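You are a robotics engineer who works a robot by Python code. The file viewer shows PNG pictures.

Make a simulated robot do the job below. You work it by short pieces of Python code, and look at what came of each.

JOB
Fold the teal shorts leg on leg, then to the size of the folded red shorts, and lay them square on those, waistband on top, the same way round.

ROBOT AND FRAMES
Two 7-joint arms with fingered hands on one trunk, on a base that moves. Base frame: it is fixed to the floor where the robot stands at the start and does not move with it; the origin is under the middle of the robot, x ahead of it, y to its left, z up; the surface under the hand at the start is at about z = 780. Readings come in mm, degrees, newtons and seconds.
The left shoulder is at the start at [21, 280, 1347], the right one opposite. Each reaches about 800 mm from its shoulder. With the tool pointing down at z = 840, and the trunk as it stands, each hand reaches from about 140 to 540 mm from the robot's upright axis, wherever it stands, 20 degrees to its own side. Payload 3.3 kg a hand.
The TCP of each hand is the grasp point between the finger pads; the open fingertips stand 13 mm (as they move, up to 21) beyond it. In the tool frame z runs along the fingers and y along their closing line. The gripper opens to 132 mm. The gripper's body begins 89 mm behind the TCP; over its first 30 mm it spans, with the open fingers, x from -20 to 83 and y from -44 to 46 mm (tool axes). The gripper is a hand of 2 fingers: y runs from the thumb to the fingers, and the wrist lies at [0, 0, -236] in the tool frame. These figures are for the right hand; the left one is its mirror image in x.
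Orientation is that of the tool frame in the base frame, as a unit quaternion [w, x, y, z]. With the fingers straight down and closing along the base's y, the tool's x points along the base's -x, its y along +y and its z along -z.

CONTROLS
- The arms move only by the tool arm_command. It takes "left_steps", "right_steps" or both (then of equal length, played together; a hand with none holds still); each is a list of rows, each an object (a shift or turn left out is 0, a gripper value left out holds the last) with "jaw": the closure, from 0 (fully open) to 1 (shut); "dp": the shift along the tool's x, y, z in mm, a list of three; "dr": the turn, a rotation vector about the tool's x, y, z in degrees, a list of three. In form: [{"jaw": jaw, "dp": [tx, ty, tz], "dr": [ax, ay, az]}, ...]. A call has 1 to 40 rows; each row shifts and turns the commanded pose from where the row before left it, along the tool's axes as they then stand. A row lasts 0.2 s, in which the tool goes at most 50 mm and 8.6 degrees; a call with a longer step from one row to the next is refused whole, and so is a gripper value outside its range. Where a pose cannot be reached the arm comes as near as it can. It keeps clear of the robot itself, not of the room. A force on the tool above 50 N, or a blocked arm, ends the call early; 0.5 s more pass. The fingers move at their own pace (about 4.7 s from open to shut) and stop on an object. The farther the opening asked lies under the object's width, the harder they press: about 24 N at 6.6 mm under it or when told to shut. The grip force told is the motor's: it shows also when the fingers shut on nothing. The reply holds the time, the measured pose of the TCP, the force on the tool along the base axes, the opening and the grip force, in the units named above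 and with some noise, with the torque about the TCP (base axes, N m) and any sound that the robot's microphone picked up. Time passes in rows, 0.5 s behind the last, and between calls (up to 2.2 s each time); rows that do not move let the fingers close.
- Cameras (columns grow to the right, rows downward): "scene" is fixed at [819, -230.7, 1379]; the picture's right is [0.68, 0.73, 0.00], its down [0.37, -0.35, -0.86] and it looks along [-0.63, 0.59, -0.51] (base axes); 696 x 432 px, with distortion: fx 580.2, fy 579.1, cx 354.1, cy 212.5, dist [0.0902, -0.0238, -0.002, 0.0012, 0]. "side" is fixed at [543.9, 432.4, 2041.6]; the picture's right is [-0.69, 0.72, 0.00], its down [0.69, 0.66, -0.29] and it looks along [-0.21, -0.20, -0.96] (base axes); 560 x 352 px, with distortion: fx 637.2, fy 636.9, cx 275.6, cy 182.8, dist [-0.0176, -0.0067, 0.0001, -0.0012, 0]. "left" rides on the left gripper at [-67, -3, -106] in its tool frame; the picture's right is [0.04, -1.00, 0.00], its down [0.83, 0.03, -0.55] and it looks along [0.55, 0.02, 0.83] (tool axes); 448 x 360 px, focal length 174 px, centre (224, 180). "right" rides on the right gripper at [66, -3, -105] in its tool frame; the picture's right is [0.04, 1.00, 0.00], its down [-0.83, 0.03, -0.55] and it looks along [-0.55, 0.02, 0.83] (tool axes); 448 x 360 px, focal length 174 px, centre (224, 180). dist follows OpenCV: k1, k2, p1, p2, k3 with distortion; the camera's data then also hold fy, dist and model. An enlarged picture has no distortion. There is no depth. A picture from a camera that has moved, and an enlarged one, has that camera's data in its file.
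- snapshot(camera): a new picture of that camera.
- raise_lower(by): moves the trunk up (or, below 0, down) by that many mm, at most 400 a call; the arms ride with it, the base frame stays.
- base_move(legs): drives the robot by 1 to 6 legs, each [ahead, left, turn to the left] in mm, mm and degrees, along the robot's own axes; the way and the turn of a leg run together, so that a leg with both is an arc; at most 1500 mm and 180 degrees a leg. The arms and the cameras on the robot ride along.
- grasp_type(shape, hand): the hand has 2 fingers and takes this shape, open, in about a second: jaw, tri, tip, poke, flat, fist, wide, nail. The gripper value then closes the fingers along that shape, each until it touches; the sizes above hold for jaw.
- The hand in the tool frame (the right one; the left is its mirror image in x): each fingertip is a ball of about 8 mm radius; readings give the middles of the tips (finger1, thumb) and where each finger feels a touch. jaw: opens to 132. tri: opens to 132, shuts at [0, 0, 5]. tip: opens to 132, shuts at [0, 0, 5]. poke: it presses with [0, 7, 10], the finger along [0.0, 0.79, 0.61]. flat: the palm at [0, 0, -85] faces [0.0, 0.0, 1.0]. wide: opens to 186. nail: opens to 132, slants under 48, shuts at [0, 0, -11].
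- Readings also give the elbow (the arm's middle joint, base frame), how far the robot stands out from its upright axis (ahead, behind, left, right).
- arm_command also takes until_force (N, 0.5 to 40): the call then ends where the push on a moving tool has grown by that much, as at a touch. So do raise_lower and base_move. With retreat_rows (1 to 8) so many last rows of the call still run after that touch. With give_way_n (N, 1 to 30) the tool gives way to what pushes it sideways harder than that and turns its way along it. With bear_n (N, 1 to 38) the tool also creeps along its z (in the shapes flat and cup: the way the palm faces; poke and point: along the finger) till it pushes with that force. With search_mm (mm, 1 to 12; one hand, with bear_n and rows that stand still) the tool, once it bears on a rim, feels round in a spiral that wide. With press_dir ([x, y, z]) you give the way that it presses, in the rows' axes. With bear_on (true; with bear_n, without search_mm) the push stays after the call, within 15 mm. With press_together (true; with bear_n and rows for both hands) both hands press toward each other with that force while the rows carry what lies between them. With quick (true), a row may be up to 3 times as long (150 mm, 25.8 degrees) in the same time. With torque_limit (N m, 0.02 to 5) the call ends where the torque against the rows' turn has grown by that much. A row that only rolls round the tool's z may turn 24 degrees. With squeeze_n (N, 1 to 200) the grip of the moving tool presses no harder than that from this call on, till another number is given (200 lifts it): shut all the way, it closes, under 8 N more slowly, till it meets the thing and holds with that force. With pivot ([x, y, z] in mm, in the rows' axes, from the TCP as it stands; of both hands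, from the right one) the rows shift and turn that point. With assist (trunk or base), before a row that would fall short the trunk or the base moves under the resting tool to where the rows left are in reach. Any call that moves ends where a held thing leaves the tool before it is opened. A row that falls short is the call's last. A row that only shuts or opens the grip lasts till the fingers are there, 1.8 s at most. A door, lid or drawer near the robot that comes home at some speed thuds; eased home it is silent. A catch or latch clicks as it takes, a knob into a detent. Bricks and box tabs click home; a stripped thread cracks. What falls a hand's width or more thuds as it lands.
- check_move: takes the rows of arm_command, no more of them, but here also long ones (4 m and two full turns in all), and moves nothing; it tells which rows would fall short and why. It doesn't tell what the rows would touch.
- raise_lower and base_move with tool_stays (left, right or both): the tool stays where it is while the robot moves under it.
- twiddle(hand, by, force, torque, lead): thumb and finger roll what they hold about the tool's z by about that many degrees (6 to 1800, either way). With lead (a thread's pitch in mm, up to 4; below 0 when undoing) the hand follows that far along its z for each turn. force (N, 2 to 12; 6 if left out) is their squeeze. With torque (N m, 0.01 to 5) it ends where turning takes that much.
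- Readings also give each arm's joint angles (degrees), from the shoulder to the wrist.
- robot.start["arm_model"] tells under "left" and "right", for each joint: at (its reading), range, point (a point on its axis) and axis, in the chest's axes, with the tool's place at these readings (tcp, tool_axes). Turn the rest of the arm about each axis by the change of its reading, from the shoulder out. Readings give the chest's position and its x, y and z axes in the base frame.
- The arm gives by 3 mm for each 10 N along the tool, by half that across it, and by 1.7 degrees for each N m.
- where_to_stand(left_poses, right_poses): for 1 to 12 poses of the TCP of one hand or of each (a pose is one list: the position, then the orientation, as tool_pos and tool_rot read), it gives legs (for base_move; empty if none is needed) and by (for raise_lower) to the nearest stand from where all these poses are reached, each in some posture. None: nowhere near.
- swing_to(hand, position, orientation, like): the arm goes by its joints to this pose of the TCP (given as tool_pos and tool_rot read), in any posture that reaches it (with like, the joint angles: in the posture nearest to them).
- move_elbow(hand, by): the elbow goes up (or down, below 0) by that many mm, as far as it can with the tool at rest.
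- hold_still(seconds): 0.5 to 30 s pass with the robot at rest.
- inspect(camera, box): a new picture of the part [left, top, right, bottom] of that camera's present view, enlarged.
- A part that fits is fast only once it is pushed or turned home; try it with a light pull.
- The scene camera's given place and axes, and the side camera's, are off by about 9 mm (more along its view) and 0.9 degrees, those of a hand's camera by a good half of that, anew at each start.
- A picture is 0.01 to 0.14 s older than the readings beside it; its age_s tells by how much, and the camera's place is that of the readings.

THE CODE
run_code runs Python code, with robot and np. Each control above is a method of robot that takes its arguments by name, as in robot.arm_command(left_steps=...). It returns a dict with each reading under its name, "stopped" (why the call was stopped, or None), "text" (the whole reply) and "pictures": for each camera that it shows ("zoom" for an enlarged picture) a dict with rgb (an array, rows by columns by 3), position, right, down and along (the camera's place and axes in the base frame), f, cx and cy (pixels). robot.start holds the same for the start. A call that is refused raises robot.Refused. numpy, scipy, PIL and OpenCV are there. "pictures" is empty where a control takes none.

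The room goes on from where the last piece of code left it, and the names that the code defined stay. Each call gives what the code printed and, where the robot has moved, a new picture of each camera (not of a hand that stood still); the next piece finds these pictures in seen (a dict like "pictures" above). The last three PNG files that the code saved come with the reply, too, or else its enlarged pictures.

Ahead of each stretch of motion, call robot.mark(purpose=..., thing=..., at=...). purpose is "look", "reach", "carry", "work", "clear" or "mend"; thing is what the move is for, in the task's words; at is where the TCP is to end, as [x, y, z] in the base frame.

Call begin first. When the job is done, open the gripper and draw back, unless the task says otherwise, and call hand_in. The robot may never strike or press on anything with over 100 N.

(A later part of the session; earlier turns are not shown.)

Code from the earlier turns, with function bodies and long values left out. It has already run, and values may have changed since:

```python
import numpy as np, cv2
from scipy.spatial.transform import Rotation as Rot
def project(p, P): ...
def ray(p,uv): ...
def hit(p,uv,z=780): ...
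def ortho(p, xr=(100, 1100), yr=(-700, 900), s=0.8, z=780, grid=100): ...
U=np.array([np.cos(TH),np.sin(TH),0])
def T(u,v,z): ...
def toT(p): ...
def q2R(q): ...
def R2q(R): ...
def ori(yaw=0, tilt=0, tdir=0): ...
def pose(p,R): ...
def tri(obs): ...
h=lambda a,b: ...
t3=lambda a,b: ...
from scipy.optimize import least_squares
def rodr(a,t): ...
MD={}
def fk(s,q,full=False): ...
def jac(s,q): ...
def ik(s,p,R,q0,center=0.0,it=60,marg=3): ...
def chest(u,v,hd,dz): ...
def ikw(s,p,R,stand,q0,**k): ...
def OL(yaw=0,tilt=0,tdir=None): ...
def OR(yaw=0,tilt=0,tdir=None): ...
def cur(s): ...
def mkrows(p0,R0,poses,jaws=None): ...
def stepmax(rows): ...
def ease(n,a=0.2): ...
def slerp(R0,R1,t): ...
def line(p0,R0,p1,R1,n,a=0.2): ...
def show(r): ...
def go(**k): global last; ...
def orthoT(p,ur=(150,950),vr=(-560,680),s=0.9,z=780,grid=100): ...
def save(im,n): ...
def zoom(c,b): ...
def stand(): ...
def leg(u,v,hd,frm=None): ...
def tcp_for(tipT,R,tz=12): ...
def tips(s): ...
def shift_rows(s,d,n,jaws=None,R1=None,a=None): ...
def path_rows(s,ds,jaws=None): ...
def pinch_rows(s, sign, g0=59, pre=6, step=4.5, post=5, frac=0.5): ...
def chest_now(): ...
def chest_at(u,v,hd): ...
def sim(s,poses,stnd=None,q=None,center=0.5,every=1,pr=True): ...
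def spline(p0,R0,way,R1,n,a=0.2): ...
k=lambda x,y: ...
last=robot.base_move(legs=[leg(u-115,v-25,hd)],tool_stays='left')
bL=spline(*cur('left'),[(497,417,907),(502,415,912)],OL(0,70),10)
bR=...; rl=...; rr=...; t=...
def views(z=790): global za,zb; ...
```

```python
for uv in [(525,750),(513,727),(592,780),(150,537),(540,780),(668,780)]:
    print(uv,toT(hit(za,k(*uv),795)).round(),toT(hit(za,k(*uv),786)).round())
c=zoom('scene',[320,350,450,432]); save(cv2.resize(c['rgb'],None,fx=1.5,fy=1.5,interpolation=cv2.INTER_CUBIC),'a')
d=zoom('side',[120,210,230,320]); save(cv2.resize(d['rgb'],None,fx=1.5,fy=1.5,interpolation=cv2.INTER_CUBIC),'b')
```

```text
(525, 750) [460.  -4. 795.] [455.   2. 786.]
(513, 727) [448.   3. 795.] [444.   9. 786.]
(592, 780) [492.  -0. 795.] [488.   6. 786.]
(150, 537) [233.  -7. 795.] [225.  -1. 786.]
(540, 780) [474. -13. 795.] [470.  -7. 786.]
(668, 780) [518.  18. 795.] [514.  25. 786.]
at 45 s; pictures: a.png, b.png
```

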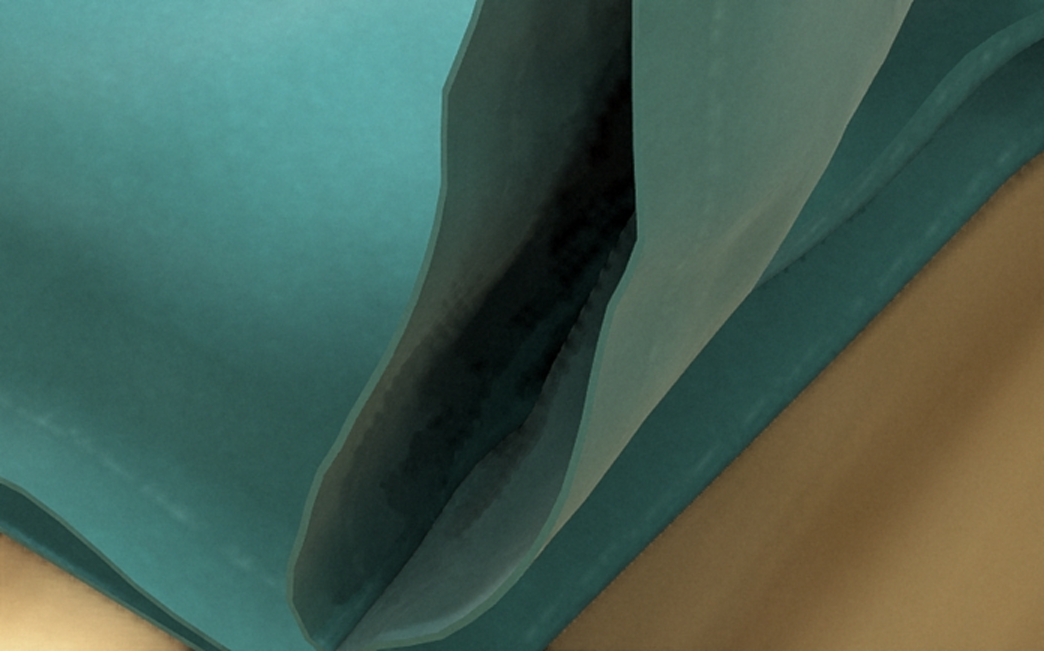

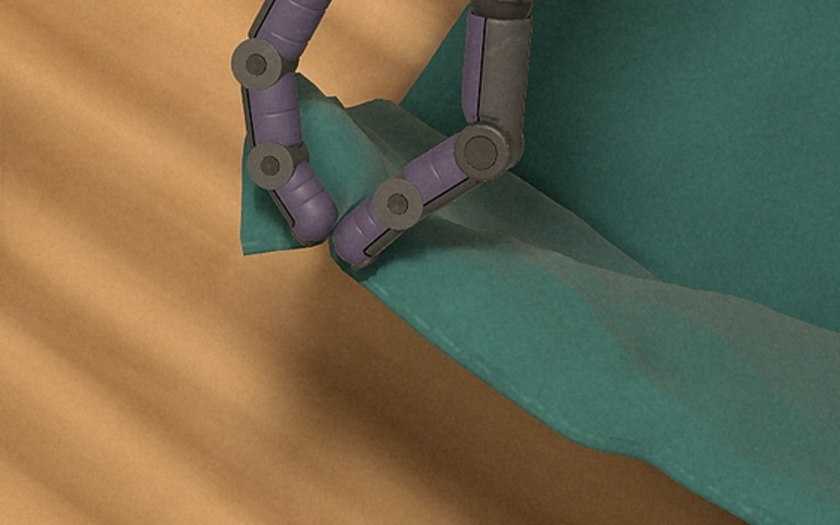

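```python
bL=spline(*cur('left'),[(505,414,914),(508,413,916)],OL(0,70),5)
bR=spline(*cur('right'),[(580,54,1052),(596,55,1056)],OR(10,66),5)
cL=spline(*bL[-1],[(497,415,904),(478,417,885),(465,418,870)],OL(0,70),14)
cR=spline(*bR[-1],[(555,51,1036),(490,45,998),(425,41,952)],OR(10,66),14)
rl=mkrows(*cur('left'),bL+[bL[-1]]*2+cL);rr=mkrows(*cur('right'),bR+[bR[-1]]*2+cR)
t=robot.check_move(left_steps=rl,right_steps=rr)['text'];print(t)
print([round(np.linalg.norm(a[0]-b[0])) for a,b in zip(bL+cL,bR+cR)])
if 'short' not in t:
    robot.mark(purpose='work',thing='far leg of the teal shorts (fold leg on leg)',at=[float(a) for a in T(362,40,875)])
    r=go(left_steps=rl,right_steps=rr); views()
```

```text
every row is in reach
left fingertips at the last pose, as now bent (base frame): [[372.0, 510.0, 870.0], [377.0, 492.0, 870.0]]
right fingertips at the last pose, as now bent (base frame): [[413.0, 122.0, 950.0], [409.0, 137.0, 949.0]]
[391, 392, 393, 394, 394, 394, 393, 391, 390, 389, 389, 388, 388, 387, 387, 387, 387, 388, 388]
stopped None t 50.0
left T [465.2 418.2 871.2] F [0.8, -0.3, -0.3] gap 11.1 gf 24.1 q [98.0, 14.3, -124.3, 58.3, -4.7, -21.8, -147.4] elbowT [   3.  489. 1068.]
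right T [425.4  40.6 951.1] F [-0.4, -0.2, -0.4] gap 3.9 gf 10.7 q [121.1, 22.4, -118.8, 104.0, -58.1, -46.4, -98.8] elbowT [ 143. -196. 1179.]
stand [-234.    89.7] 14.3 chest z 1066.8 out [770.0, 290.0, 410.0, 440.0]
at 50 s; pictures: scene, right, left, side, a.png, b.png
```

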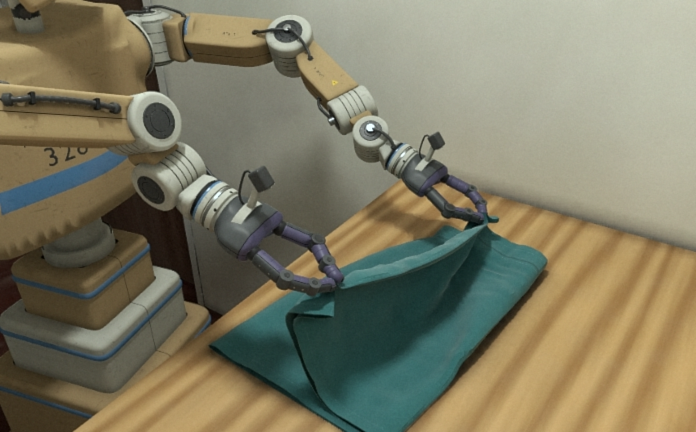

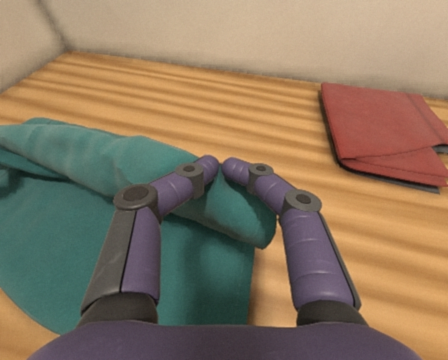

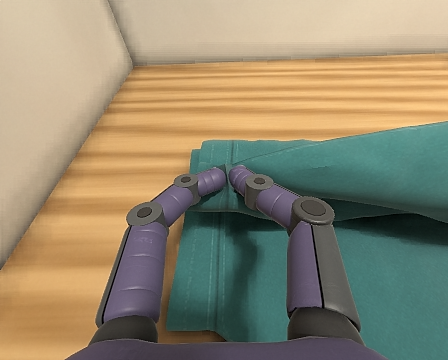

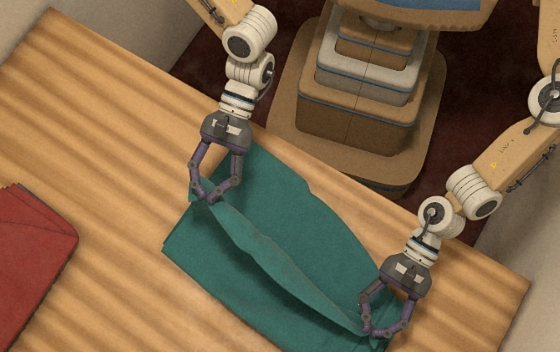

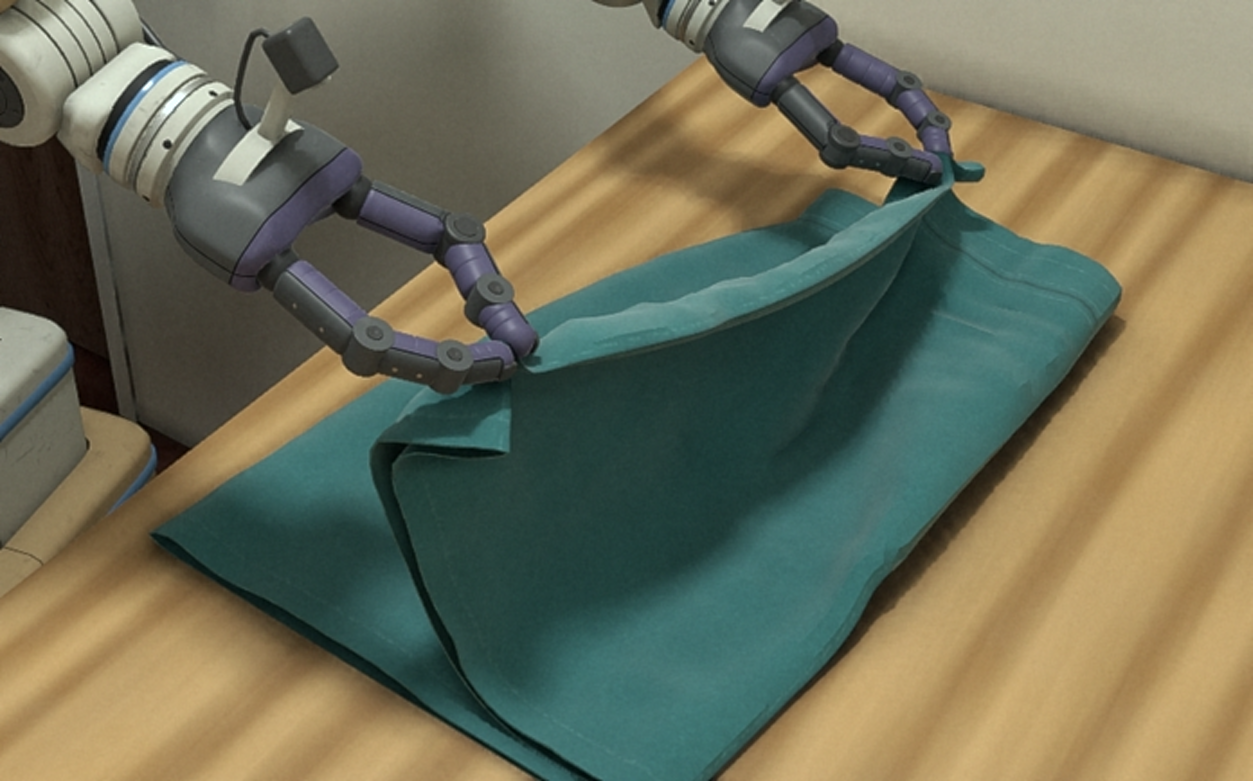

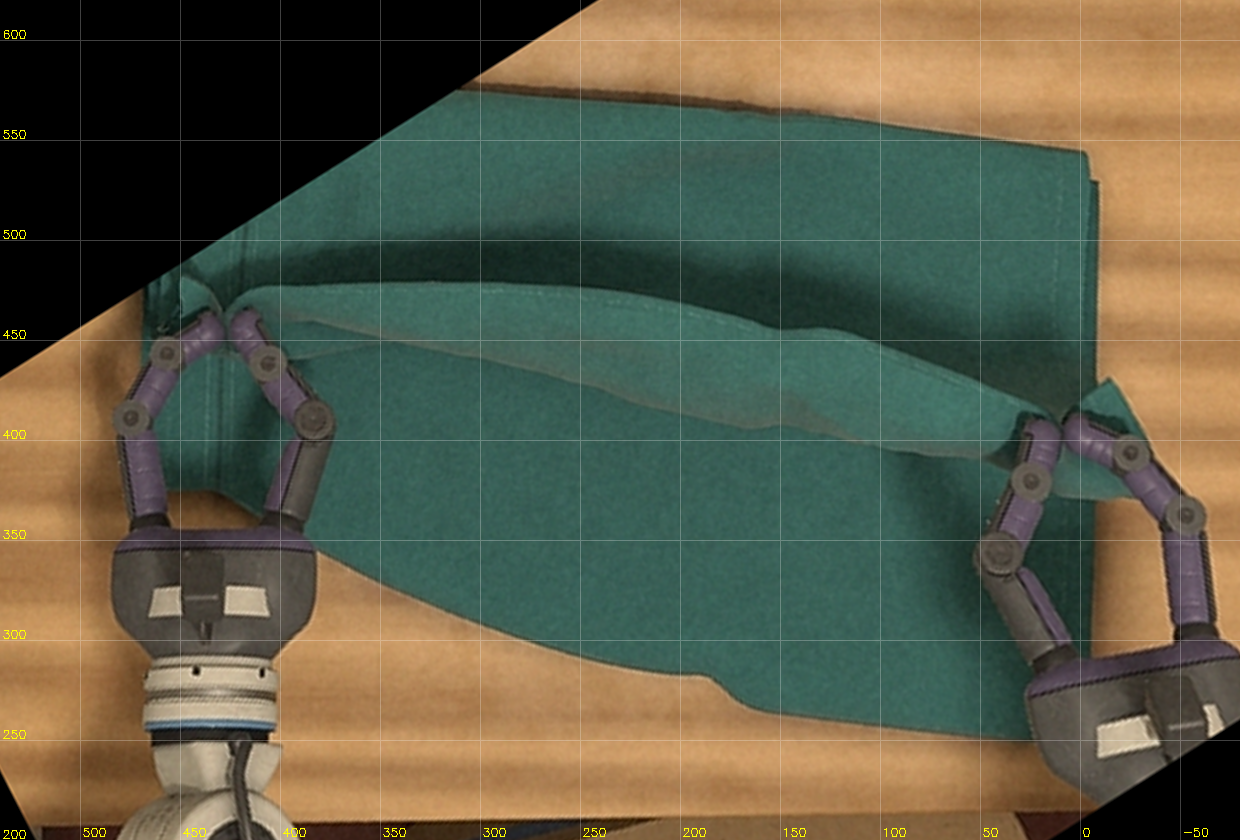

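```python
bL=spline(*cur('left'),[(455,419,861),(446,420,851)],OL(0,72),8)
for tr in (72,68,64):
    bR=spline(*cur('right'),[(390,39,926),(362,38,897)],OR(10,tr),8)
    rl=mkrows(*cur('left'),bL);rr=mkrows(*cur('right'),bR)
    t=robot.check_move(left_steps=rl,right_steps=rr)['text'];print(t)
    if 'short' not in t: break
print([round(np.linalg.norm(a[0]-b[0])) for a,b in zip(bL,bR)])
if 'short' not in t:
    r=go(left_steps=rl,right_steps=rr); views()
```

```text
every row is in reach
left fingertips at the last pose, as now bent (base frame): [[353.0, 508.0, 850.0], [358.0, 490.0, 850.0]]
right fingertips at the last pose, as now bent (base frame): [[351.0, 106.0, 896.0], [346.0, 123.0, 896.0]]
[388, 389, 390, 391, 392, 392, 393, 394]
stopped None t 52.4
left T [445.9 420.7 850.5] F [0.3, -1.2, 0.0] gap 11.1 gf 23.5 q [96.6, 17.4, -127.0, 65.0, 1.5, -28.0, -149.9] elbowT [  -4.  504. 1059.]
right T [362.8  38.8 897.1] F [-0.3, 0.8, -0.3] gap 3.9 gf 10.5 q [116.5, 6.9, -129.4, 116.1, -84.7, -61.2, -51.6] elbowT [ 146. -118. 1158.]
stand [-234.    89.7] 14.3 chest z 1066.2 out [750.0, 290.0, 420.0, 360.0]
at 53 s; pictures: scene, right, left, side, a.png, b.png
```

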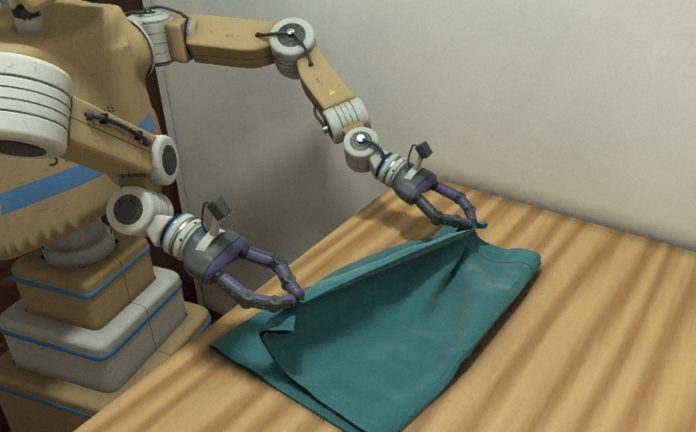

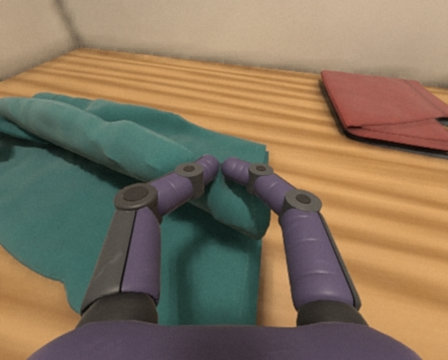

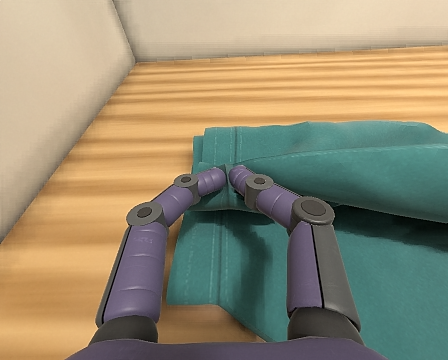

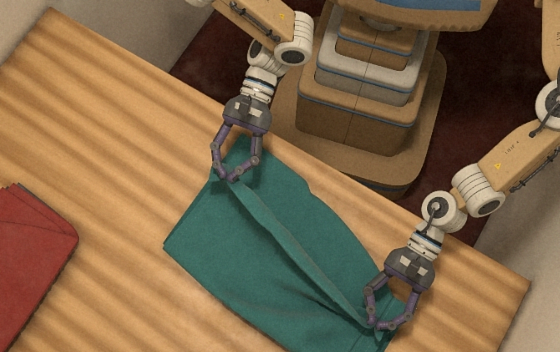

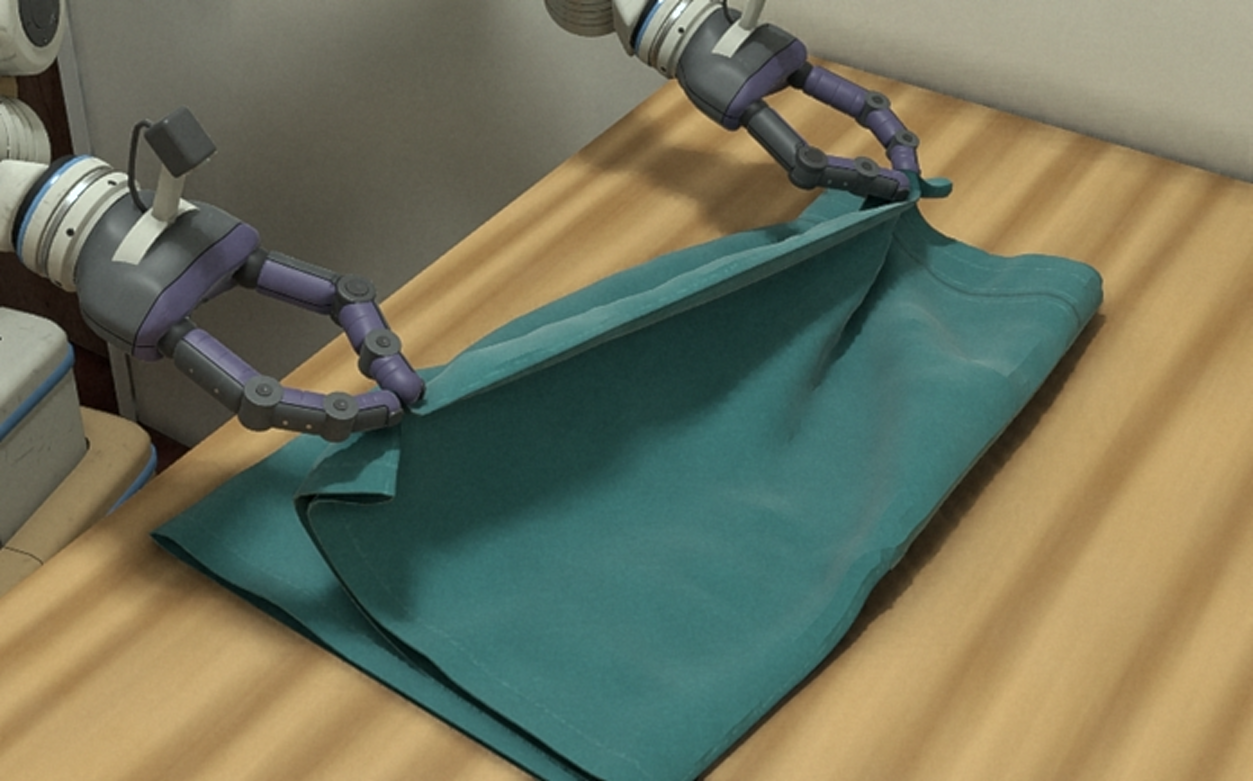

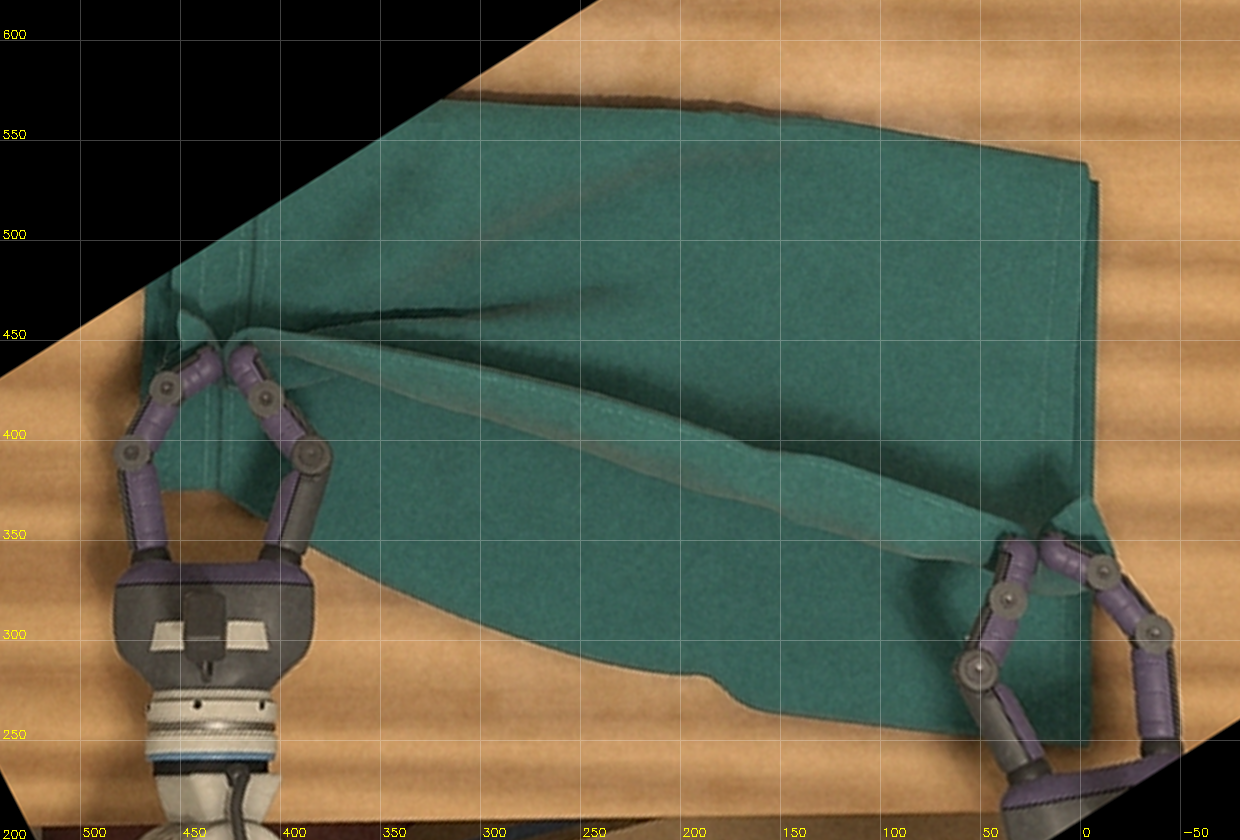

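```python
bL=spline(*cur('left'),[(438,420,848),(430,419,846)],OL(0,72),5)
for yw,tr in ((14,70),(14,66),(16,62)):
    bR=spline(*cur('right'),[(354,39,891),(345,40,885)],OR(yw,tr),5)
    cL=spline(*bL[-1],[(422,419,875),(415,415,925)],OL(0,60),7)
    cR=spline(*bR[-1],[(338,38,912),(335,30,960)],OR(16,52),7)
    jw=[None]*5+[0.8]*4+[0.75,0.7,0.65,0.6,0.55,0.55,0.55]
    rl=mkrows(*cur('left'),bL+[bL[-1]]*4+cL,jw);rr=mkrows(*cur('right'),bR+[bR[-1]]*4+cR,jw)
    t=robot.check_move(left_steps=rl,right_steps=rr)['text'];print(t)
    if 'short' not in t: break
if 'short' not in t:
    r=go(left_steps=rl[:5],right_steps=rr[:5])
    robot.mark(purpose='clear',thing='far leg of the teal shorts',at=[float(a) for a in cR[-1][0]])
    rl2=[{'jaw':0.8}]+rl[9:]; rr2=[{'jaw':0.8}]+rr[9:]
    r=go(left_steps=rl2,right_steps=rr2); views()
```

```text
every row is in reach
left fingertips at the last pose, as now bent (base frame): [[323.0, 496.0, 924.0], [328.0, 478.0, 923.0]]
right fingertips at the last pose, as now bent (base frame): [[326.0, 93.0, 958.0], [319.0, 108.0, 957.0]]
stopped None t 55.1
left T [429.4 418.9 846. ] F [0.5, -0.6, 0.0] gap 11.1 gf 24.0 q [96.8, 19.7, -128.3, 71.0, 4.3, -32.1, -151.1] elbowT [ -10.  514. 1061.]
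right T [343.9  39.6 885.2] F [-0.1, 0.8, -0.4] gap 3.9 gf 11.0 q [118.2, 6.1, -133.5, 121.3, -80.5, -63.0, -51.0] elbowT [ 143. -115. 1167.]
stand [-234.    89.7] 14.3 chest z 1067.5 out [740.0, 290.0, 440.0, 360.0]
stopped None t 58.5
left T [413.8 415.  925.1] F [0.8, 0.3, 0.0] gap 57.6 gf 0.0 q [111.8, 21.3, -118.5, 76.3, -26.9, -20.2, -140.0] elbowT [ -22.  517. 1138.]
right T [334.7  28.8 959.8] F [-0.3, -0.1, 0.4] gap 59.1 gf 0.0 q [136.3, 25.4, -119.6, 121.1, -62.9, -25.2, -89.1] elbowT [ 106. -220. 1239.]
stand [-234.    89.7] 14.3 chest z 1067.5 out [730.0, 290.0, 440.0, 450.0]
at 59 s; pictures: scene, right, left, side, a.png, b.png
```

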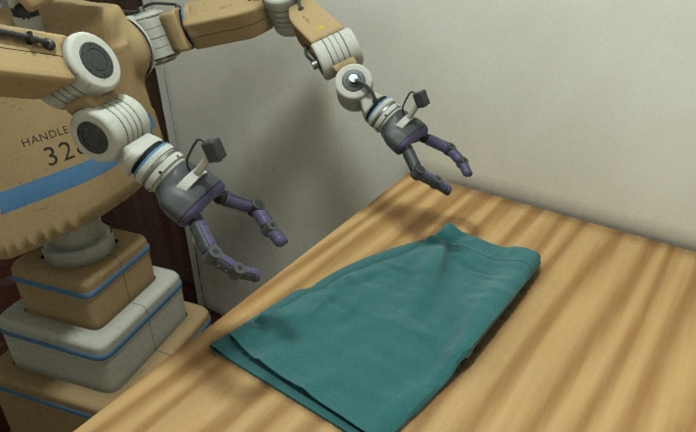

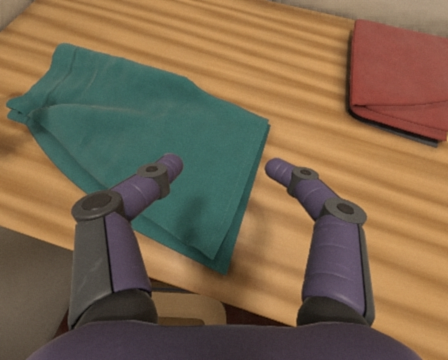

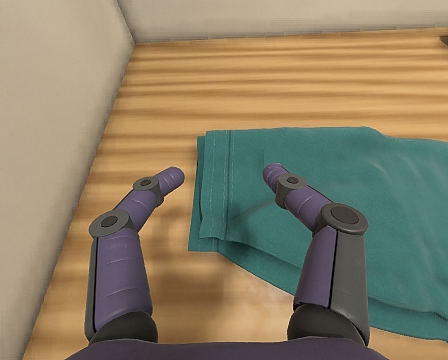

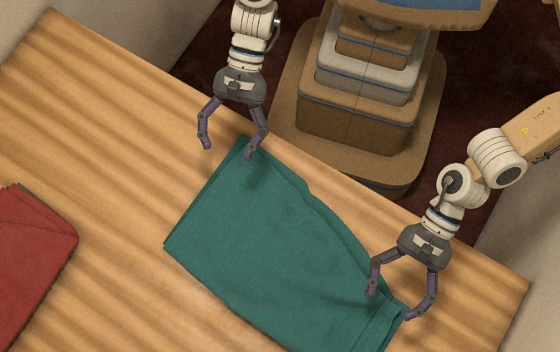

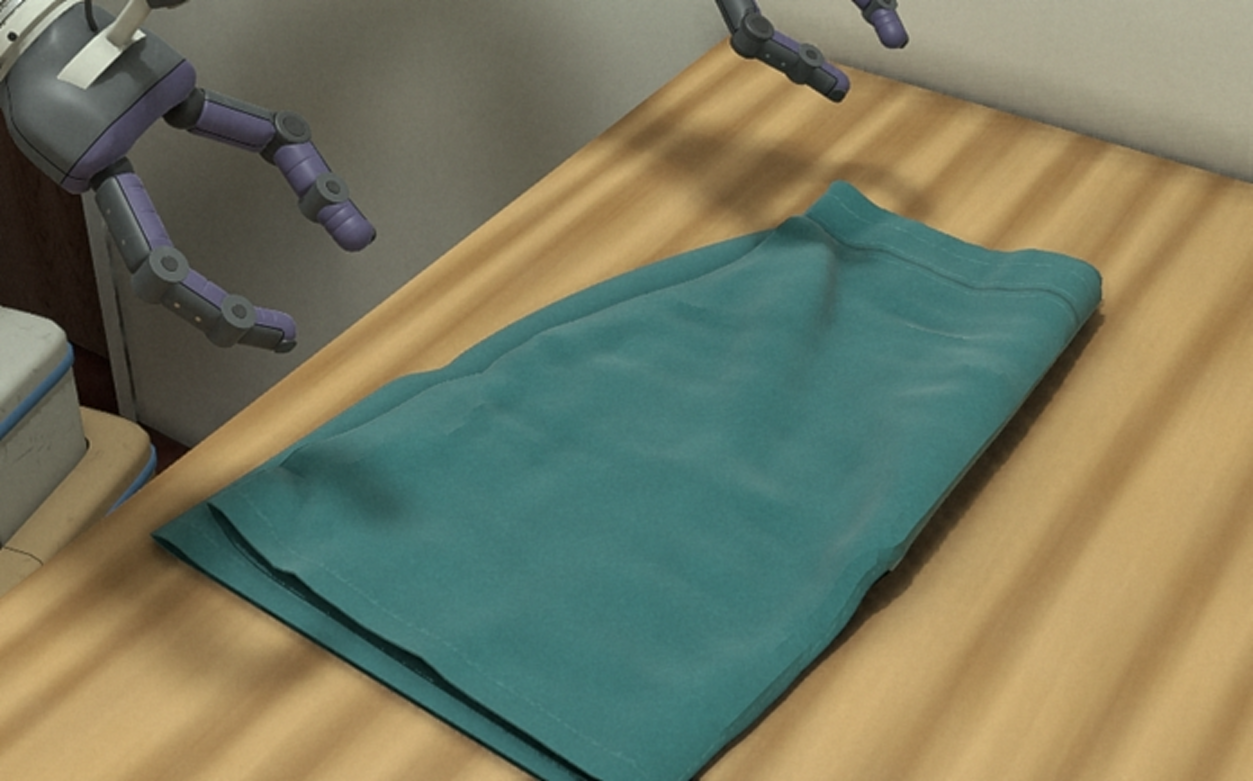

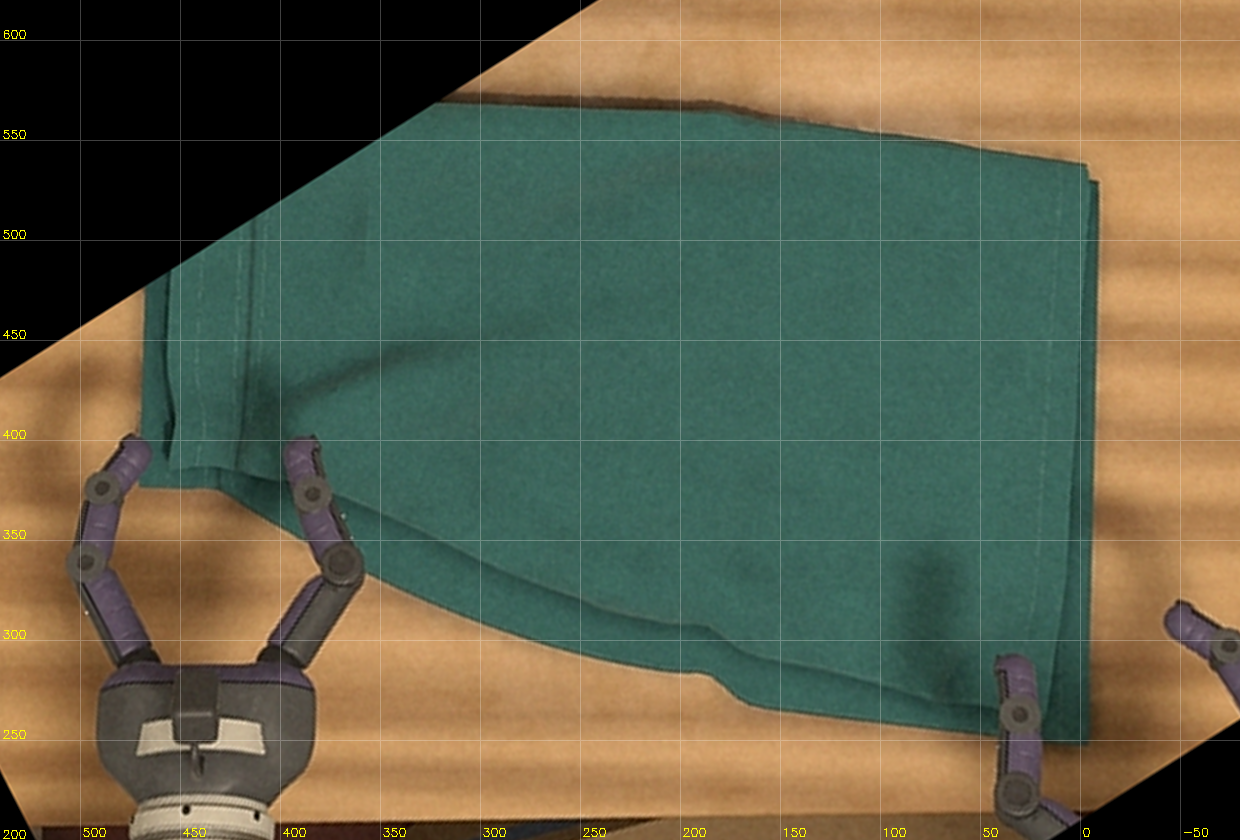

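```python
P9=dict(seen)
def hand_pose(s,org,yaw,roll,du,tilt):
    # ridge frame: origin org (table coords), ridge along U turned by yaw; roll about the ridge puts the wrist to the left
    Ry=Rot.from_euler('z',yaw,degrees=True).as_matrix()
    Rr=Rot.from_rotvec(-U*np.radians(roll)).as_matrix()
    R=(OL if s=='left' else OR)(0,tilt)
    return T(*org)+Ry@U*du, Ry@Rr@R
p,R=hand_pose('left',(0,0,0),0,45,0,30);print('z_tool',toT(R[:,2]).round(2))
def evalq(s,pose_,stnd,q0,center=3):
    c,A=chest_at(*stnd); p,R=pose_
    q,e,er,pts=ik(s,A.T@(p-c),A.T@R,q0,center=center,it=50)
    m=MD[s]; mg=np.minimum(q-m['lo'],m['hi']-q)
    return q,e,er,mg,np.array([toT(c+A@x) for x in pts]),pts
qLn=np.array([105,10,-115,65,-50,-10,-125.]);qRn=np.array([110,15,-112,80,-60,-25,-110.])
import itertools,time
t0=time.time()
for stnd in [(-90,170,-5),(-120,200,0),(-150,200,-5),(-150,150,-10),(-100,220,5),(-60,230,10),(-120,240,-5),(-100,120,-10)]:
    out=[]
    for s,du,tl,q0 in (('left',82,30,qLn),('right',-82,48,qRn)):
        for z in (800,1030):
            q,e,er,mg,W,pc=evalq(s,hand_pose(s,(437,215,z),-1.5,0,du,tl),stnd,q0)
            out.append(f"   {s} {z} {q.round()} e{e:.0f}/{er:.0f} elb{W[3].round()} elbC{pc[3].round()} wrC{pc[5].round()}")
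    print(stnd);print('\n'.join(out))
print(time.time()-t0)
```

```text
z_tool [ 0.5  -0.61 -0.61]
(-90, 170, -5)
   left 800 [ 103.   -2. -109.   58.  -65.  -10. -115.] e0/0 elb[ 259.  381. 1102.] elbC[300. 242.  59.] wrC[464.  90. -25.]
   left 1030 [ 134.  -14. -133.   41.  -66.   39. -117.] e0/0 elb[ 192.  329. 1228.] elbC[228. 184. 180.] wrC[445.  90. 204.]
   right 800 [ 94. -15. -99.  89. -77. -46. -85.] e19/11 elb[ 207.  -37. 1061.] elbC[ 289. -179.   17.] wrC[274.  22. -86.]
   right 1030 [139. -15. -91.  89. -81.  -5. -79.] e17/7 elb[ 130.  -32. 1258.] elbC[ 196. -181.  207.] wrC[235.  29. 143.]
(-120, 200, 0)
   left 800 [ 100.  -19. -118.   31.  -56.    3. -125.] e9/4 elb[ 189.  359. 1079.] elbC[282. 160.  34.] wrC[484.  35. -29.]
   left 1030 [ 126.  -16. -113.   31.  -68.   20. -129.] e21/9 elb[ 160.  371. 1199.] elbC[243. 172. 152.] wrC[448.  59. 182.]
   right 800 [ 104.  -17. -110.   90.  -79.  -35.  -70.] e6/4 elb[ 188.   28. 1103.] elbC[ 279. -170.   58.] wrC[291.   4. -81.]
   right 1030 [ 145.  -17. -104.   85.  -77.    4.  -76.] e0/0 elb[  97.   28. 1271.] elbC[ 175. -171.  219.] wrC[264.  23. 143.]
(-150, 200, -5)
   left 800 [ 100.   -7. -111.   42.  -58.   -6. -123.] e21/5 elb[ 193.  384. 1087.] elbC[298. 215.  44.] wrC[493.  85. -28.]
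   left 1030 [ 127.   -8. -118.   41.  -64.   19. -122.] e24/10 elb[ 154.  383. 1210.] elbC[250. 210. 163.] wrC[462.  99. 178.]
   right 800 [ 90. -15. -95.  76. -75. -50. -99.] e8/4 elb[ 146.   -8. 1043.] elbC[ 289. -180.   -1.] wrC[317.  30. -87.]
   right 1030 [134. -16. -94.  75. -80.  -8. -92.] e8/4 elb[  87.    1. 1236.] elbC[ 214. -176.  187.] wrC[291.  29. 143.]
(-150, 150, -10)
   left 800 [ 102.    3. -113.   47.  -61.   -4. -124.] e0/0 elb[ 223.  353. 1095.] elbC[304. 266.  52.] wrC[510. 162. -21.]
   left 1030 [ 125.  -13. -141.   21.  -69.   46. -130.] e13/2 elb[ 172.  290. 1192.] elbC[257. 195. 146.] wrC[482. 163. 203.]
   right 800 [  80.  -15.  -87.   77.  -61.  -60. -120.] e30/11 elb[ 120.  -81. 1002.] elbC[ 286. -179.  -43.] wrC[296.  56. -97.]
   right 1030 [ 137.  -19. -100.   76.  -63.   -4.  -91.] e26/12 elb[  57.  -52. 1245.] elbC[ 199. -162.  194.] wrC[282.  56. 137.]
(-100, 220, 5)
   left 800 [  98.  -12. -101.   46.  -57.   -9. -123.] e37/12 elb[ 202.  437. 1081.] elbC[293. 191.  37.] wrC[458.  21. -27.]
   left 1030 [ 139.  -15. -143.   57.  -22.   37.  -89.] e36/14 elb[ 136.  425. 1247.] elbC[212. 185. 197.] wrC[437.  42. 182.]
   right 800 [ 115.  -18. -121.  105.  -77.  -27.  -49.] e6/3 elb[ 211.   76. 1149.] elbC[ 264. -169.  104.] wrC[271. -36. -80.]
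   right 1030 [ 150.  -10. -105.  102.  -77.    6.  -65.] e0/0 elb[ 123.   31. 1296.] elbC[ 162. -207.  242.] wrC[243. -22. 141.]
(-60, 230, 10)
   left 800 [  98.  -17.  -99.   53.  -59.  -16. -120.] e34/9 elb[ 218.  445. 1080.] elbC[284. 165.  36.] wrC[407. -33. -35.]
   left 1030 [ 124.  -11.  -93.   58.  -66.    2. -120.] e38/16 elb[ 188.  471. 1205.] elbC[249. 195. 158.] wrC[382.  -2. 158.]
   right 800 [ 119.  -16. -120.  120.  -81.  -23.  -33.] e11/6 elb[ 261.  104. 1168.] elbC[ 260. -178.  122.] wrC[237. -71. -72.]
   right 1030 [ 157.   -6. -102.  117.  -78.   12.  -51.] e0/0 elb[ 153.   40. 1318.] elbC[ 131. -223.  262.] wrC[199. -49. 137.]
(-120, 240, -5)
   left 800 [  99.   -3. -104.   52.  -57.  -13. -120.] e23/9 elb[ 228.  442. 1083.] elbC[302. 233.  40.] wrC[474.  73. -33.]
   left 1030 [ 126.  -17. -113.   29.  -71.   19. -127.] e21/9 elb[ 172.  382. 1198.] elbC[242. 168. 151.] wrC[447.  61. 182.]
   right 800 [ 105.  -20. -112.   90.  -80.  -36.  -70.] e0/0 elb[ 168.   52. 1104.] elbC[ 275. -161.   59.] wrC[283.   9. -87.]
   right 1030 [ 143.  -13. -102.   89.  -76.    1.  -80.] e0/0 elb[  89.   30. 1272.] elbC[ 185. -190.  220.] wrC[264.   9. 143.]
(-100, 120, -10)
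   left 800 [ 105.   16. -109.   76.  -65.  -14. -112.] e0/0 elb[ 278.  390. 1111.] elbC[295. 333.  67.] wrC[455. 183. -26.]
   left 1030 [ 135.    6. -120.   59.  -74.   21. -119.] e0/0 elb[ 216.  351. 1248.] elbC[230. 284. 200.] wrC[437. 183. 203.]
   right 800 [  71.  -14.  -75.   87.  -77.  -68. -119.] e52/15 elb[ 160. -116.  964.] elbC[ 279. -186.  -81.] wrC[259.  40. -86.]
   right 1030 [129. -18. -82.  81. -80. -16. -91.] e38/14 elb[ 126.  -88. 1221.] elbC[ 221. -165.  172.] wrC[238.  56. 136.]
0.34909629821777344
at 59 s; pictures: none, as the robot has not moved
```

```python
def ik2(s,p,R,q0,marg=5,wreg=0.02):
    m=MD[s]; lo=m['lo']+marg; hi=m['hi']-marg; q0=np.clip(q0,lo+.1,hi-.1)
    def f(q):
        pc,Rc=fk(s,q); return np.r_[pc-p,200*Rot.from_matrix(Rc@R.T).as_rotvec(),wreg*(q-q0)]
    def J(q):
        _,_,Jm,_=jac(s,q); return np.vstack([Jm*np.pi/180,wreg*np.eye(7)])
    r=least_squares(f,q0,J,bounds=(lo,hi),max_nfev=25)
    pc,Rc,_,pts=jac(s,r.x)
    return r.x,np.linalg.norm(r.fun[:6]),pts
def ev(s,pose_,stnd,q0,**k):
    c,A=chest_at(*stnd); p,R=pose_
    q,e,pts=ik2(s,A.T@(p-c),A.T@R,q0,**k)
    return q,e,np.array([toT(c+A@x) for x in pts]),pts
t0=time.time();res=[]
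for hd in (-30,-20,-10,0,10):
  for u0 in (-160,-110,-60,-10,40):
    for v0 in (160,210,260,310):
        st_=(u0,v0,hd);row={}
        for tl in (10,20,30):
            row['L%d'%tl]=max(ev('left',hand_pose('left',(437,215,z),-1.5,0,82,tl),st_,qLn)[1] for z in (800,1000))
        if min(row.values())>2: continue
        for tl in (25,35,45):
            o=[ev('right',hand_pose('right',(437,215,z),-1.5,0,-82,tl),st_,qRn) for z in (800,1000)]
            row['R%d'%tl]=max(a[1] for a in o)+(100 if o[0][3][5][0]<235 else 0)
        ok=[k_ for k_,v_ in row.items() if v_<2]
        if any(k_[0]=='R' for k_ in ok): print(st_,ok)
print(time.time()-t0)
```

```text
(-60, 310, -20) ['L30', 'R25', 'R35', 'R45']
(-10, 310, -20) ['L20', 'L30', 'R25']
(-10, 260, -10) ['L30', 'R25']
(-10, 210, 0) ['L30', 'R25']
8.530232429504395
at 59 s; pictures: none, as the robot has not moved
```

```python
t0=time.time()
for hd in (-28,-24,-20,-16):
  for u0 in (-90,-65,-40,-15):
    for v0 in (280,300,320):
        st_=(u0,v0,hd);row={}
        for tl in (25,30,35):
            row['L%d'%tl]=max(ev('left',hand_pose('left',(437,215,z),-1.5,0,80,tl),st_,qLn,marg=7)[1] for z in (800,950))
        if min(row.values())>2: continue
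        for tl in (35,40,45):
            o=[ev('right',hand_pose('right',(437,215,z),-1.5,0,-80,tl),st_,qRn,marg=7) for z in (800,950)]
            row['R%d'%tl]=max(a[1] for a in o)+(100 if o[0][3][5][0]<235 else 0)
        ok=[k_ for k_,v_ in row.items() if v_<2]
        if any(k_[0]=='R' for k_ in ok): print(st_,ok,o[0][3][5].round())
print(time.time()-t0)
print('lay')
for hd in (-50,-42,-35,-28):
  for v0 in (-130,-90,-50,-10):
    st_=(110,v0,hd)
    for rl0,rl1 in ((30,30),(45,45),(60,45),(60,60),(45,20)):
        o={}
        for s,du,tl,q0 in (('left',80,32,qLn),('right',-80,42,qRn)):
            o[s]=[ev(s,hand_pose(s,org,3,ro,du,tl),st_,q0,marg=5) for org,ro in (((758,-365,990),rl0),((758,-195,840),rl1))]
        e=[round(a[1]) for s in o for a in o[s]]
        if max(e)<8: print(st_,rl0,rl1,e,'R elbow',o['right'][0][2][3].round(),o['right'][0][0].round(),o['left'][0][0].round())
```

```text
(-65, 320, -28) ['L25', 'L30', 'L35', 'R45'] [255.  32. -80.]
(-90, 320, -24) ['L25', 'L30', 'L35', 'R35', 'R40', 'R45'] [278.  25. -78.]
(-65, 320, -24) ['L25', 'L30', 'L35', 'R35', 'R40', 'R45'] [256.  15. -80.]
(-40, 320, -24) ['L25', 'L30', 'L35', 'R35', 'R40'] [237.   0. -81.]
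(-15, 320, -24) ['L25', 'L30', 'L35', 'R35'] [220. -16. -80.]
(-90, 300, -20) ['L25', 'L30', 'L35', 'R35', 'R40', 'R45'] [272.  23. -78.]
(-90, 320, -20) ['L30', 'L35', 'R35', 'R40', 'R45'] [279.   4. -78.]
(-65, 300, -20) ['L25', 'L30', 'L35', 'R35'] [253.   8. -79.]
(-65, 320, -20) ['L25', 'L30', 'L35', 'R35', 'R40', 'R45'] [256.  -4. -80.]
(-40, 320, -20) ['L25', 'L30', 'L35', 'R35', 'R40'] [236. -17. -80.]
(-15, 320, -20) ['L25', 'L30', 'L35', 'R35'] [220. -31. -79.]
(-90, 280, -16) ['L30', 'L35', 'R35'] [271.  15. -78.]
(-90, 300, -16) ['L35', 'R35', 'R40', 'R45'] [273.   3. -78.]
(-65, 300, -16) ['L30', 'L35', 'R35', 'R40'] [252.  -8. -79.]
(-40, 300, -16) ['L25', 'L30', 'L35', 'R35'] [235. -22. -78.]
(-40, 320, -16) ['L35', 'R35', 'R40'] [234. -34. -80.]
(-15, 320, -16) ['L30', 'L35', 'R35'] [218. -47. -77.]
4.30424690246582
lay
at 59 s; pictures: none, as the robot has not moved
```

```python
t0=time.time()
for hd in (-55,-45,-35,-25):
  for v0 in (-170,-110,-50,10):
    st_=(110,v0,hd);txt=''
    for s,du,tls,q0 in (('left',80,(30,40),qLn),('right',-80,(42,55),qRn)):
        for tl in tls:
            txt+=f' {s[0]}{tl}:'
            for org in ((758,-365,990),(758,-195,840)):
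                es=[round(ev(s,hand_pose(s,org,3,ro,du,tl),st_,q0,marg=4)[1]) for ro in (0,30,55,80)]
                txt+=str(es).replace(' ','')
    print(st_,txt)
print(time.time()-t0)
```

```text
(110, -170, -55)  l30:[1,0,0,0][0,0,0,0] l40:[0,0,0,0][0,0,0,0] r42:[107,128,156,193][170,209,250,294] r55:[81,103,135,176][156,196,237,282]
(110, -110, -55)  l30:[20,0,0,0][0,0,0,0] l40:[3,0,0,0][0,0,0,0] r42:[95,111,137,174][143,181,221,266] r55:[67,85,116,159][127,166,208,254]
(110, -50, -55)  l30:[44,0,0,0][0,0,0,0] l40:[29,0,0,0][0,0,0,0] r42:[89,99,123,160][122,156,196,241] r55:[61,73,102,147][103,141,183,230]
(110, 10, -55)  l30:[71,3,0,0][0,0,0,0] l40:[57,0,0,0][0,0,0,0] r42:[90,92,113,150][105,135,174,219] r55:[62,66,92,138][84,119,161,210]
(110, -170, -45)  l30:[21,0,0,0][0,0,0,0] l40:[3,0,0,0][0,0,0,0] r42:[64,88,115,150][125,167,208,253] r55:[36,59,89,129][109,150,193,238]
(110, -110, -45)  l30:[44,0,0,0][0,0,0,0] l40:[28,0,0,0][0,0,0,0] r42:[53,70,94,128][98,137,178,222] r55:[21,39,68,109][78,119,162,208]
(110, -50, -45)  l30:[69,4,0,0][0,0,0,0] l40:[55,0,0,0][0,0,0,0] r42:[47,56,77,110][75,111,150,194] r55:[15,25,50,93][53,91,134,181]
(110, 10, -45)  l30:[97,32,0,0][8,0,0,0] l40:[85,25,0,0][0,0,0,0] r42:[46,48,64,97][58,88,126,170] r55:[15,16,37,80][32,67,109,157]
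(110, -170, -35)  l30:[45,0,0,0][0,0,0,0] l40:[28,0,0,0][0,0,0,0] r42:[26,53,79,109][83,127,168,211] r55:[0,20,48,82][63,107,148,193]
(110, -110, -35)  l30:[63,7,0,0][0,0,0,0] l40:[44,0,0,0][0,0,0,0] r42:[14,33,56,84][56,96,136,178] r55:[0,0,24,58][33,74,116,160]
(110, -50, -35)  l30:[96,33,0,0][11,0,0,0] l40:[83,18,0,0][0,0,0,0] r42:[5,19,37,63][33,69,107,148] r55:[0,0,4,38][6,45,85,129]
(110, 10, -35)  l30:[125,62,18,0][36,0,0,0] l40:[104,50,11,0][23,0,0,0] r42:[5,10,22,46][15,46,81,121] r55:[0,0,0,22][0,19,58,103]
(110, -170, -25)  l30:[71,12,0,0][0,0,0,0] l40:[54,0,0,0][0,0,0,0] r42:[0,21,47,72][45,90,130,170] r55:[0,0,12,38][22,66,106,147]
(110, -110, -25)  l30:[96,37,0,0][17,0,0,0] l40:[83,23,0,0][0,0,0,0] r42:[0,0,21,45][17,60,98,136] r55:[0,0,0,11][0,34,72,112]
(110, -50, -25)  l30:[125,66,24,4][40,0,0,0] l40:[104,53,16,0][25,0,0,0] r42:[0,0,1,20][0,32,68,104] r55:[0,0,0,0][0,4,41,79]
(110, 10, -25)  l30:[151,99,60,42][65,8,0,0] l40:[138,88,54,38][53,0,0,0] r42:[0,0,0,2][0,8,41,75] r55:[0,0,0,0][0,0,13,50]
4.769105911254883
at 59 s; pictures: none, as the robot has not moved
```

```python
print(stand())
qRc=np.array(last['right_joint angles'])
for st_ in [(-200,140,14),(-170,140,14),(-140,140,14),(-110,140,14),(-170,170,14),(-140,170,14),(-110,170,10),(-140,120,20),(-170,140,20),(-140,200,5),(-100,200,5)]:
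    txt=''
    for tl in (30,40):
        o=[ev('right',hand_pose('right',(432,215,z),-1.5,0,0,tl),st_,qRn,marg=6) for z in (800,1020)]
        txt+=f" t{tl} {[round(a[1]) for a in o]} {o[0][0].round()} wr{o[0][3][5].round()}"
    print(st_,txt)
print('lay')
for st_ in [(-40,10,14),(0,10,14),(30,30,14),(0,50,14),(40,70,14),(60,30,14)]:
    for r0,r1 in ((20,30),(30,45),(45,45)):
        o=[ev('right',hand_pose('right',org,3,ro,0,38),st_,qRn,marg=6) for org,ro in (((750,-385,1000),r0),((750,-215,850),r1))]
        print(st_,r0,r1,[round(a[1]) for a in o],o[0][0].round(),'elb',o[0][2][3].round(),o[1][0].round())
```

```text
(np.float64(-234.04498004316244), np.float64(89.6932400830503), np.float64(14.299999999999999))
(-200, 140, 14)  t30 [0, 28] [  88.  -17.  -52.   15.  -56.  -57. -163.] wr[496. -47. -23.] t40 [0, 14] [  93.  -14.  -93.   35.  -67.  -34. -122.] wr[466. -38. -49.]
(-170, 140, 14)  t30 [0, 20] [  95.  -17.  -88.   26.  -74.  -27. -126.] wr[467. -40. -25.] t40 [0, 7] [  98.  -13. -106.   50.  -72.  -26. -102.] wr[437. -31. -51.]
(-140, 140, 14)  t30 [0, 13] [ 103.  -14. -109.   49.  -74.  -10. -100.] wr[438. -33. -27.] t40 [0, 2] [ 102.  -13. -110.   61.  -75.  -24.  -90.] wr[408. -24. -53.]
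(-110, 140, 14)  t30 [0, 7] [ 104.  -12. -107.   61.  -77.  -13.  -91.] wr[409. -26. -30.] t40 [0, 0] [ 104.  -14. -111.   70.  -78.  -23.  -80.] wr[379. -17. -56.]
(-170, 170, 14)  t30 [0, 7] [ 102.   -9. -107.   49.  -72.  -12. -106.] wr[460. -69. -26.] t40 [0, 0] [  99.   -6. -104.   61.  -74.  -29.  -98.] wr[429. -60. -52.]
(-140, 170, 14)  t30 [0, 0] [ 104.   -6. -108.   62.  -75.  -13.  -96.] wr[431. -62. -28.] t40 [0, 0] [ 103.   -7. -110.   72.  -76.  -26.  -85.] wr[400. -53. -54.]
(-110, 170, 10)  t30 [0, 4] [ 104.  -11. -107.   63.  -76.  -13.  -93.] wr[405. -25. -30.] t40 [0, 0] [ 103.  -12. -109.   72.  -77.  -25.  -83.] wr[374. -18. -56.]
(-140, 120, 20)  t30 [0, 4] [ 103.   -8. -108.   57.  -77.  -12.  -93.] wr[439. -62. -27.] t40 [0, 0] [ 103.   -9. -111.   66.  -78.  -23.  -82.] wr[409. -50. -53.]
(-170, 140, 20)  t30 [0, 2] [ 103.   -5. -108.   54.  -74.  -12.  -99.] wr[460. -91. -26.] t40 [0, 0] [ 102.   -4. -111.   65.  -75.  -24.  -88.] wr[431. -79. -52.]
(-140, 200, 5)  t30 [0, 13] [ 102.  -15. -107.   50.  -71.  -11. -108.] wr[432. -20. -28.] t40 [0, 0] [ 102.  -12. -109.   64.  -70.  -25.  -97.] wr[401. -17. -54.]
(-100, 200, 5)  t30 [0, 2] [ 104.  -12. -106.   67.  -75.  -14.  -95.] wr[393. -17. -31.] t40 [0, 0] [ 103.  -12. -109.   76.  -76.  -26.  -85.] wr[361. -13. -57.]
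lay
(-40, 10, 14) 20 30 [10, 10] [ 118.   23. -141.   21.  -54.   21. -166.] elb [ 344. -289. 1157.] [  97.    0. -141.   14.  -55.    6. -151.]
(-40, 10, 14) 30 45 [10, 21] [ 120.   22. -141.   29.  -56.    9. -166.] elb [ 343. -285. 1163.] [  93.   -3. -128.   11.  -58.  -16. -166.]
(-40, 10, 14) 45 45 [12, 21] [ 119.   21. -141.   38.  -59.   -7. -166.] elb [ 344. -276. 1161.] [  93.   -3. -128.   11.  -58.  -16. -166.]
(0, 10, 14) 20 30 [0, 0] [ 128.   32. -135.   45.  -60.    8. -163.] elb [ 359. -337. 1192.] [ 106.    9. -132.   43.  -62.  -10. -141.]
(0, 10, 14) 30 45 [0, 0] [ 128.   30. -136.   49.  -62.   -1. -162.] elb [ 362. -326. 1193.] [  96.   -4. -136.   20.  -67.  -13. -154.]
(0, 10, 14) 45 45 [0, 0] [ 126.   25. -139.   53.  -65.  -12. -162.] elb [ 370. -303. 1188.] [  96.   -4. -136.   20.  -67.  -13. -154.]
(30, 30, 14) 20 30 [0, 0] [ 133.   42. -129.   59.  -65.   -2. -163.] elb [ 367. -365. 1195.] [ 111.   19. -128.   63.  -66.  -19. -134.]
(30, 30, 14) 30 45 [0, 0] [ 133.   40. -131.   63.  -67.   -9. -162.] elb [ 372. -352. 1198.] [ 106.    7. -133.   52.  -72.  -22. -137.]
(30, 30, 14) 45 45 [0, 0] [ 131.   34. -136.   68.  -69.  -19. -159.] elb [ 383. -326. 1199.] [ 106.    7. -133.   52.  -72.  -22. -137.]
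(0, 50, 14) 20 30 [0, 0] [ 129.   35. -141.   42.  -56.   13. -165.] elb [ 356. -310. 1190.] [ 108.   17. -131.   51.  -60.  -13. -142.]
(0, 50, 14) 30 45 [0, 0] [ 129.   34. -140.   48.  -59.    2. -166.] elb [ 358. -304. 1191.] [ 102.    7. -135.   38.  -66.  -18. -148.]
(0, 50, 14) 45 45 [0, 0] [ 127.   30. -141.   54.  -62.  -12. -166.] elb [ 364. -289. 1187.] [ 102.    7. -135.   38.  -66.  -18. -148.]
(40, 70, 14) 20 30 [0, 0] [ 137.   47. -135.   60.  -62.    1. -166.] elb [ 362. -347. 1196.] [ 113.   27. -129.   72.  -65.  -22. -135.]
(40, 70, 14) 30 45 [0, 0] [ 136.   45. -133.   65.  -65.  -10. -166.] elb [ 368. -340. 1195.] [ 109.   16. -134.   64.  -72.  -26. -134.]
(40, 70, 14) 45 45 [0, 0] [ 134.   41. -138.   71.  -67.  -21. -163.] elb [ 378. -319. 1198.] [ 109.   16. -134.   64.  -72.  -26. -134.]
(60, 30, 14) 20 30 [0, 0] [ 136.   49. -123.   71.  -72.   -9. -160.] elb [ 379. -395. 1191.] [ 113.   22. -126.   75.  -71.  -23. -127.]
(60, 30, 14) 30 45 [0, 0] [ 135.   46. -126.   75.  -73.  -15. -158.] elb [ 387. -380. 1197.] [ 109.   10. -132.   66.  -78.  -25. -128.]
(60, 30, 14) 45 45 [0, 0] [ 134.   39. -133.   79.  -76.  -24. -154.] elb [ 400. -350. 1203.] [ 109.   10. -132.   66.  -78.  -25. -128.]
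at 59 s; pictures: none, as the robot has not moved
```

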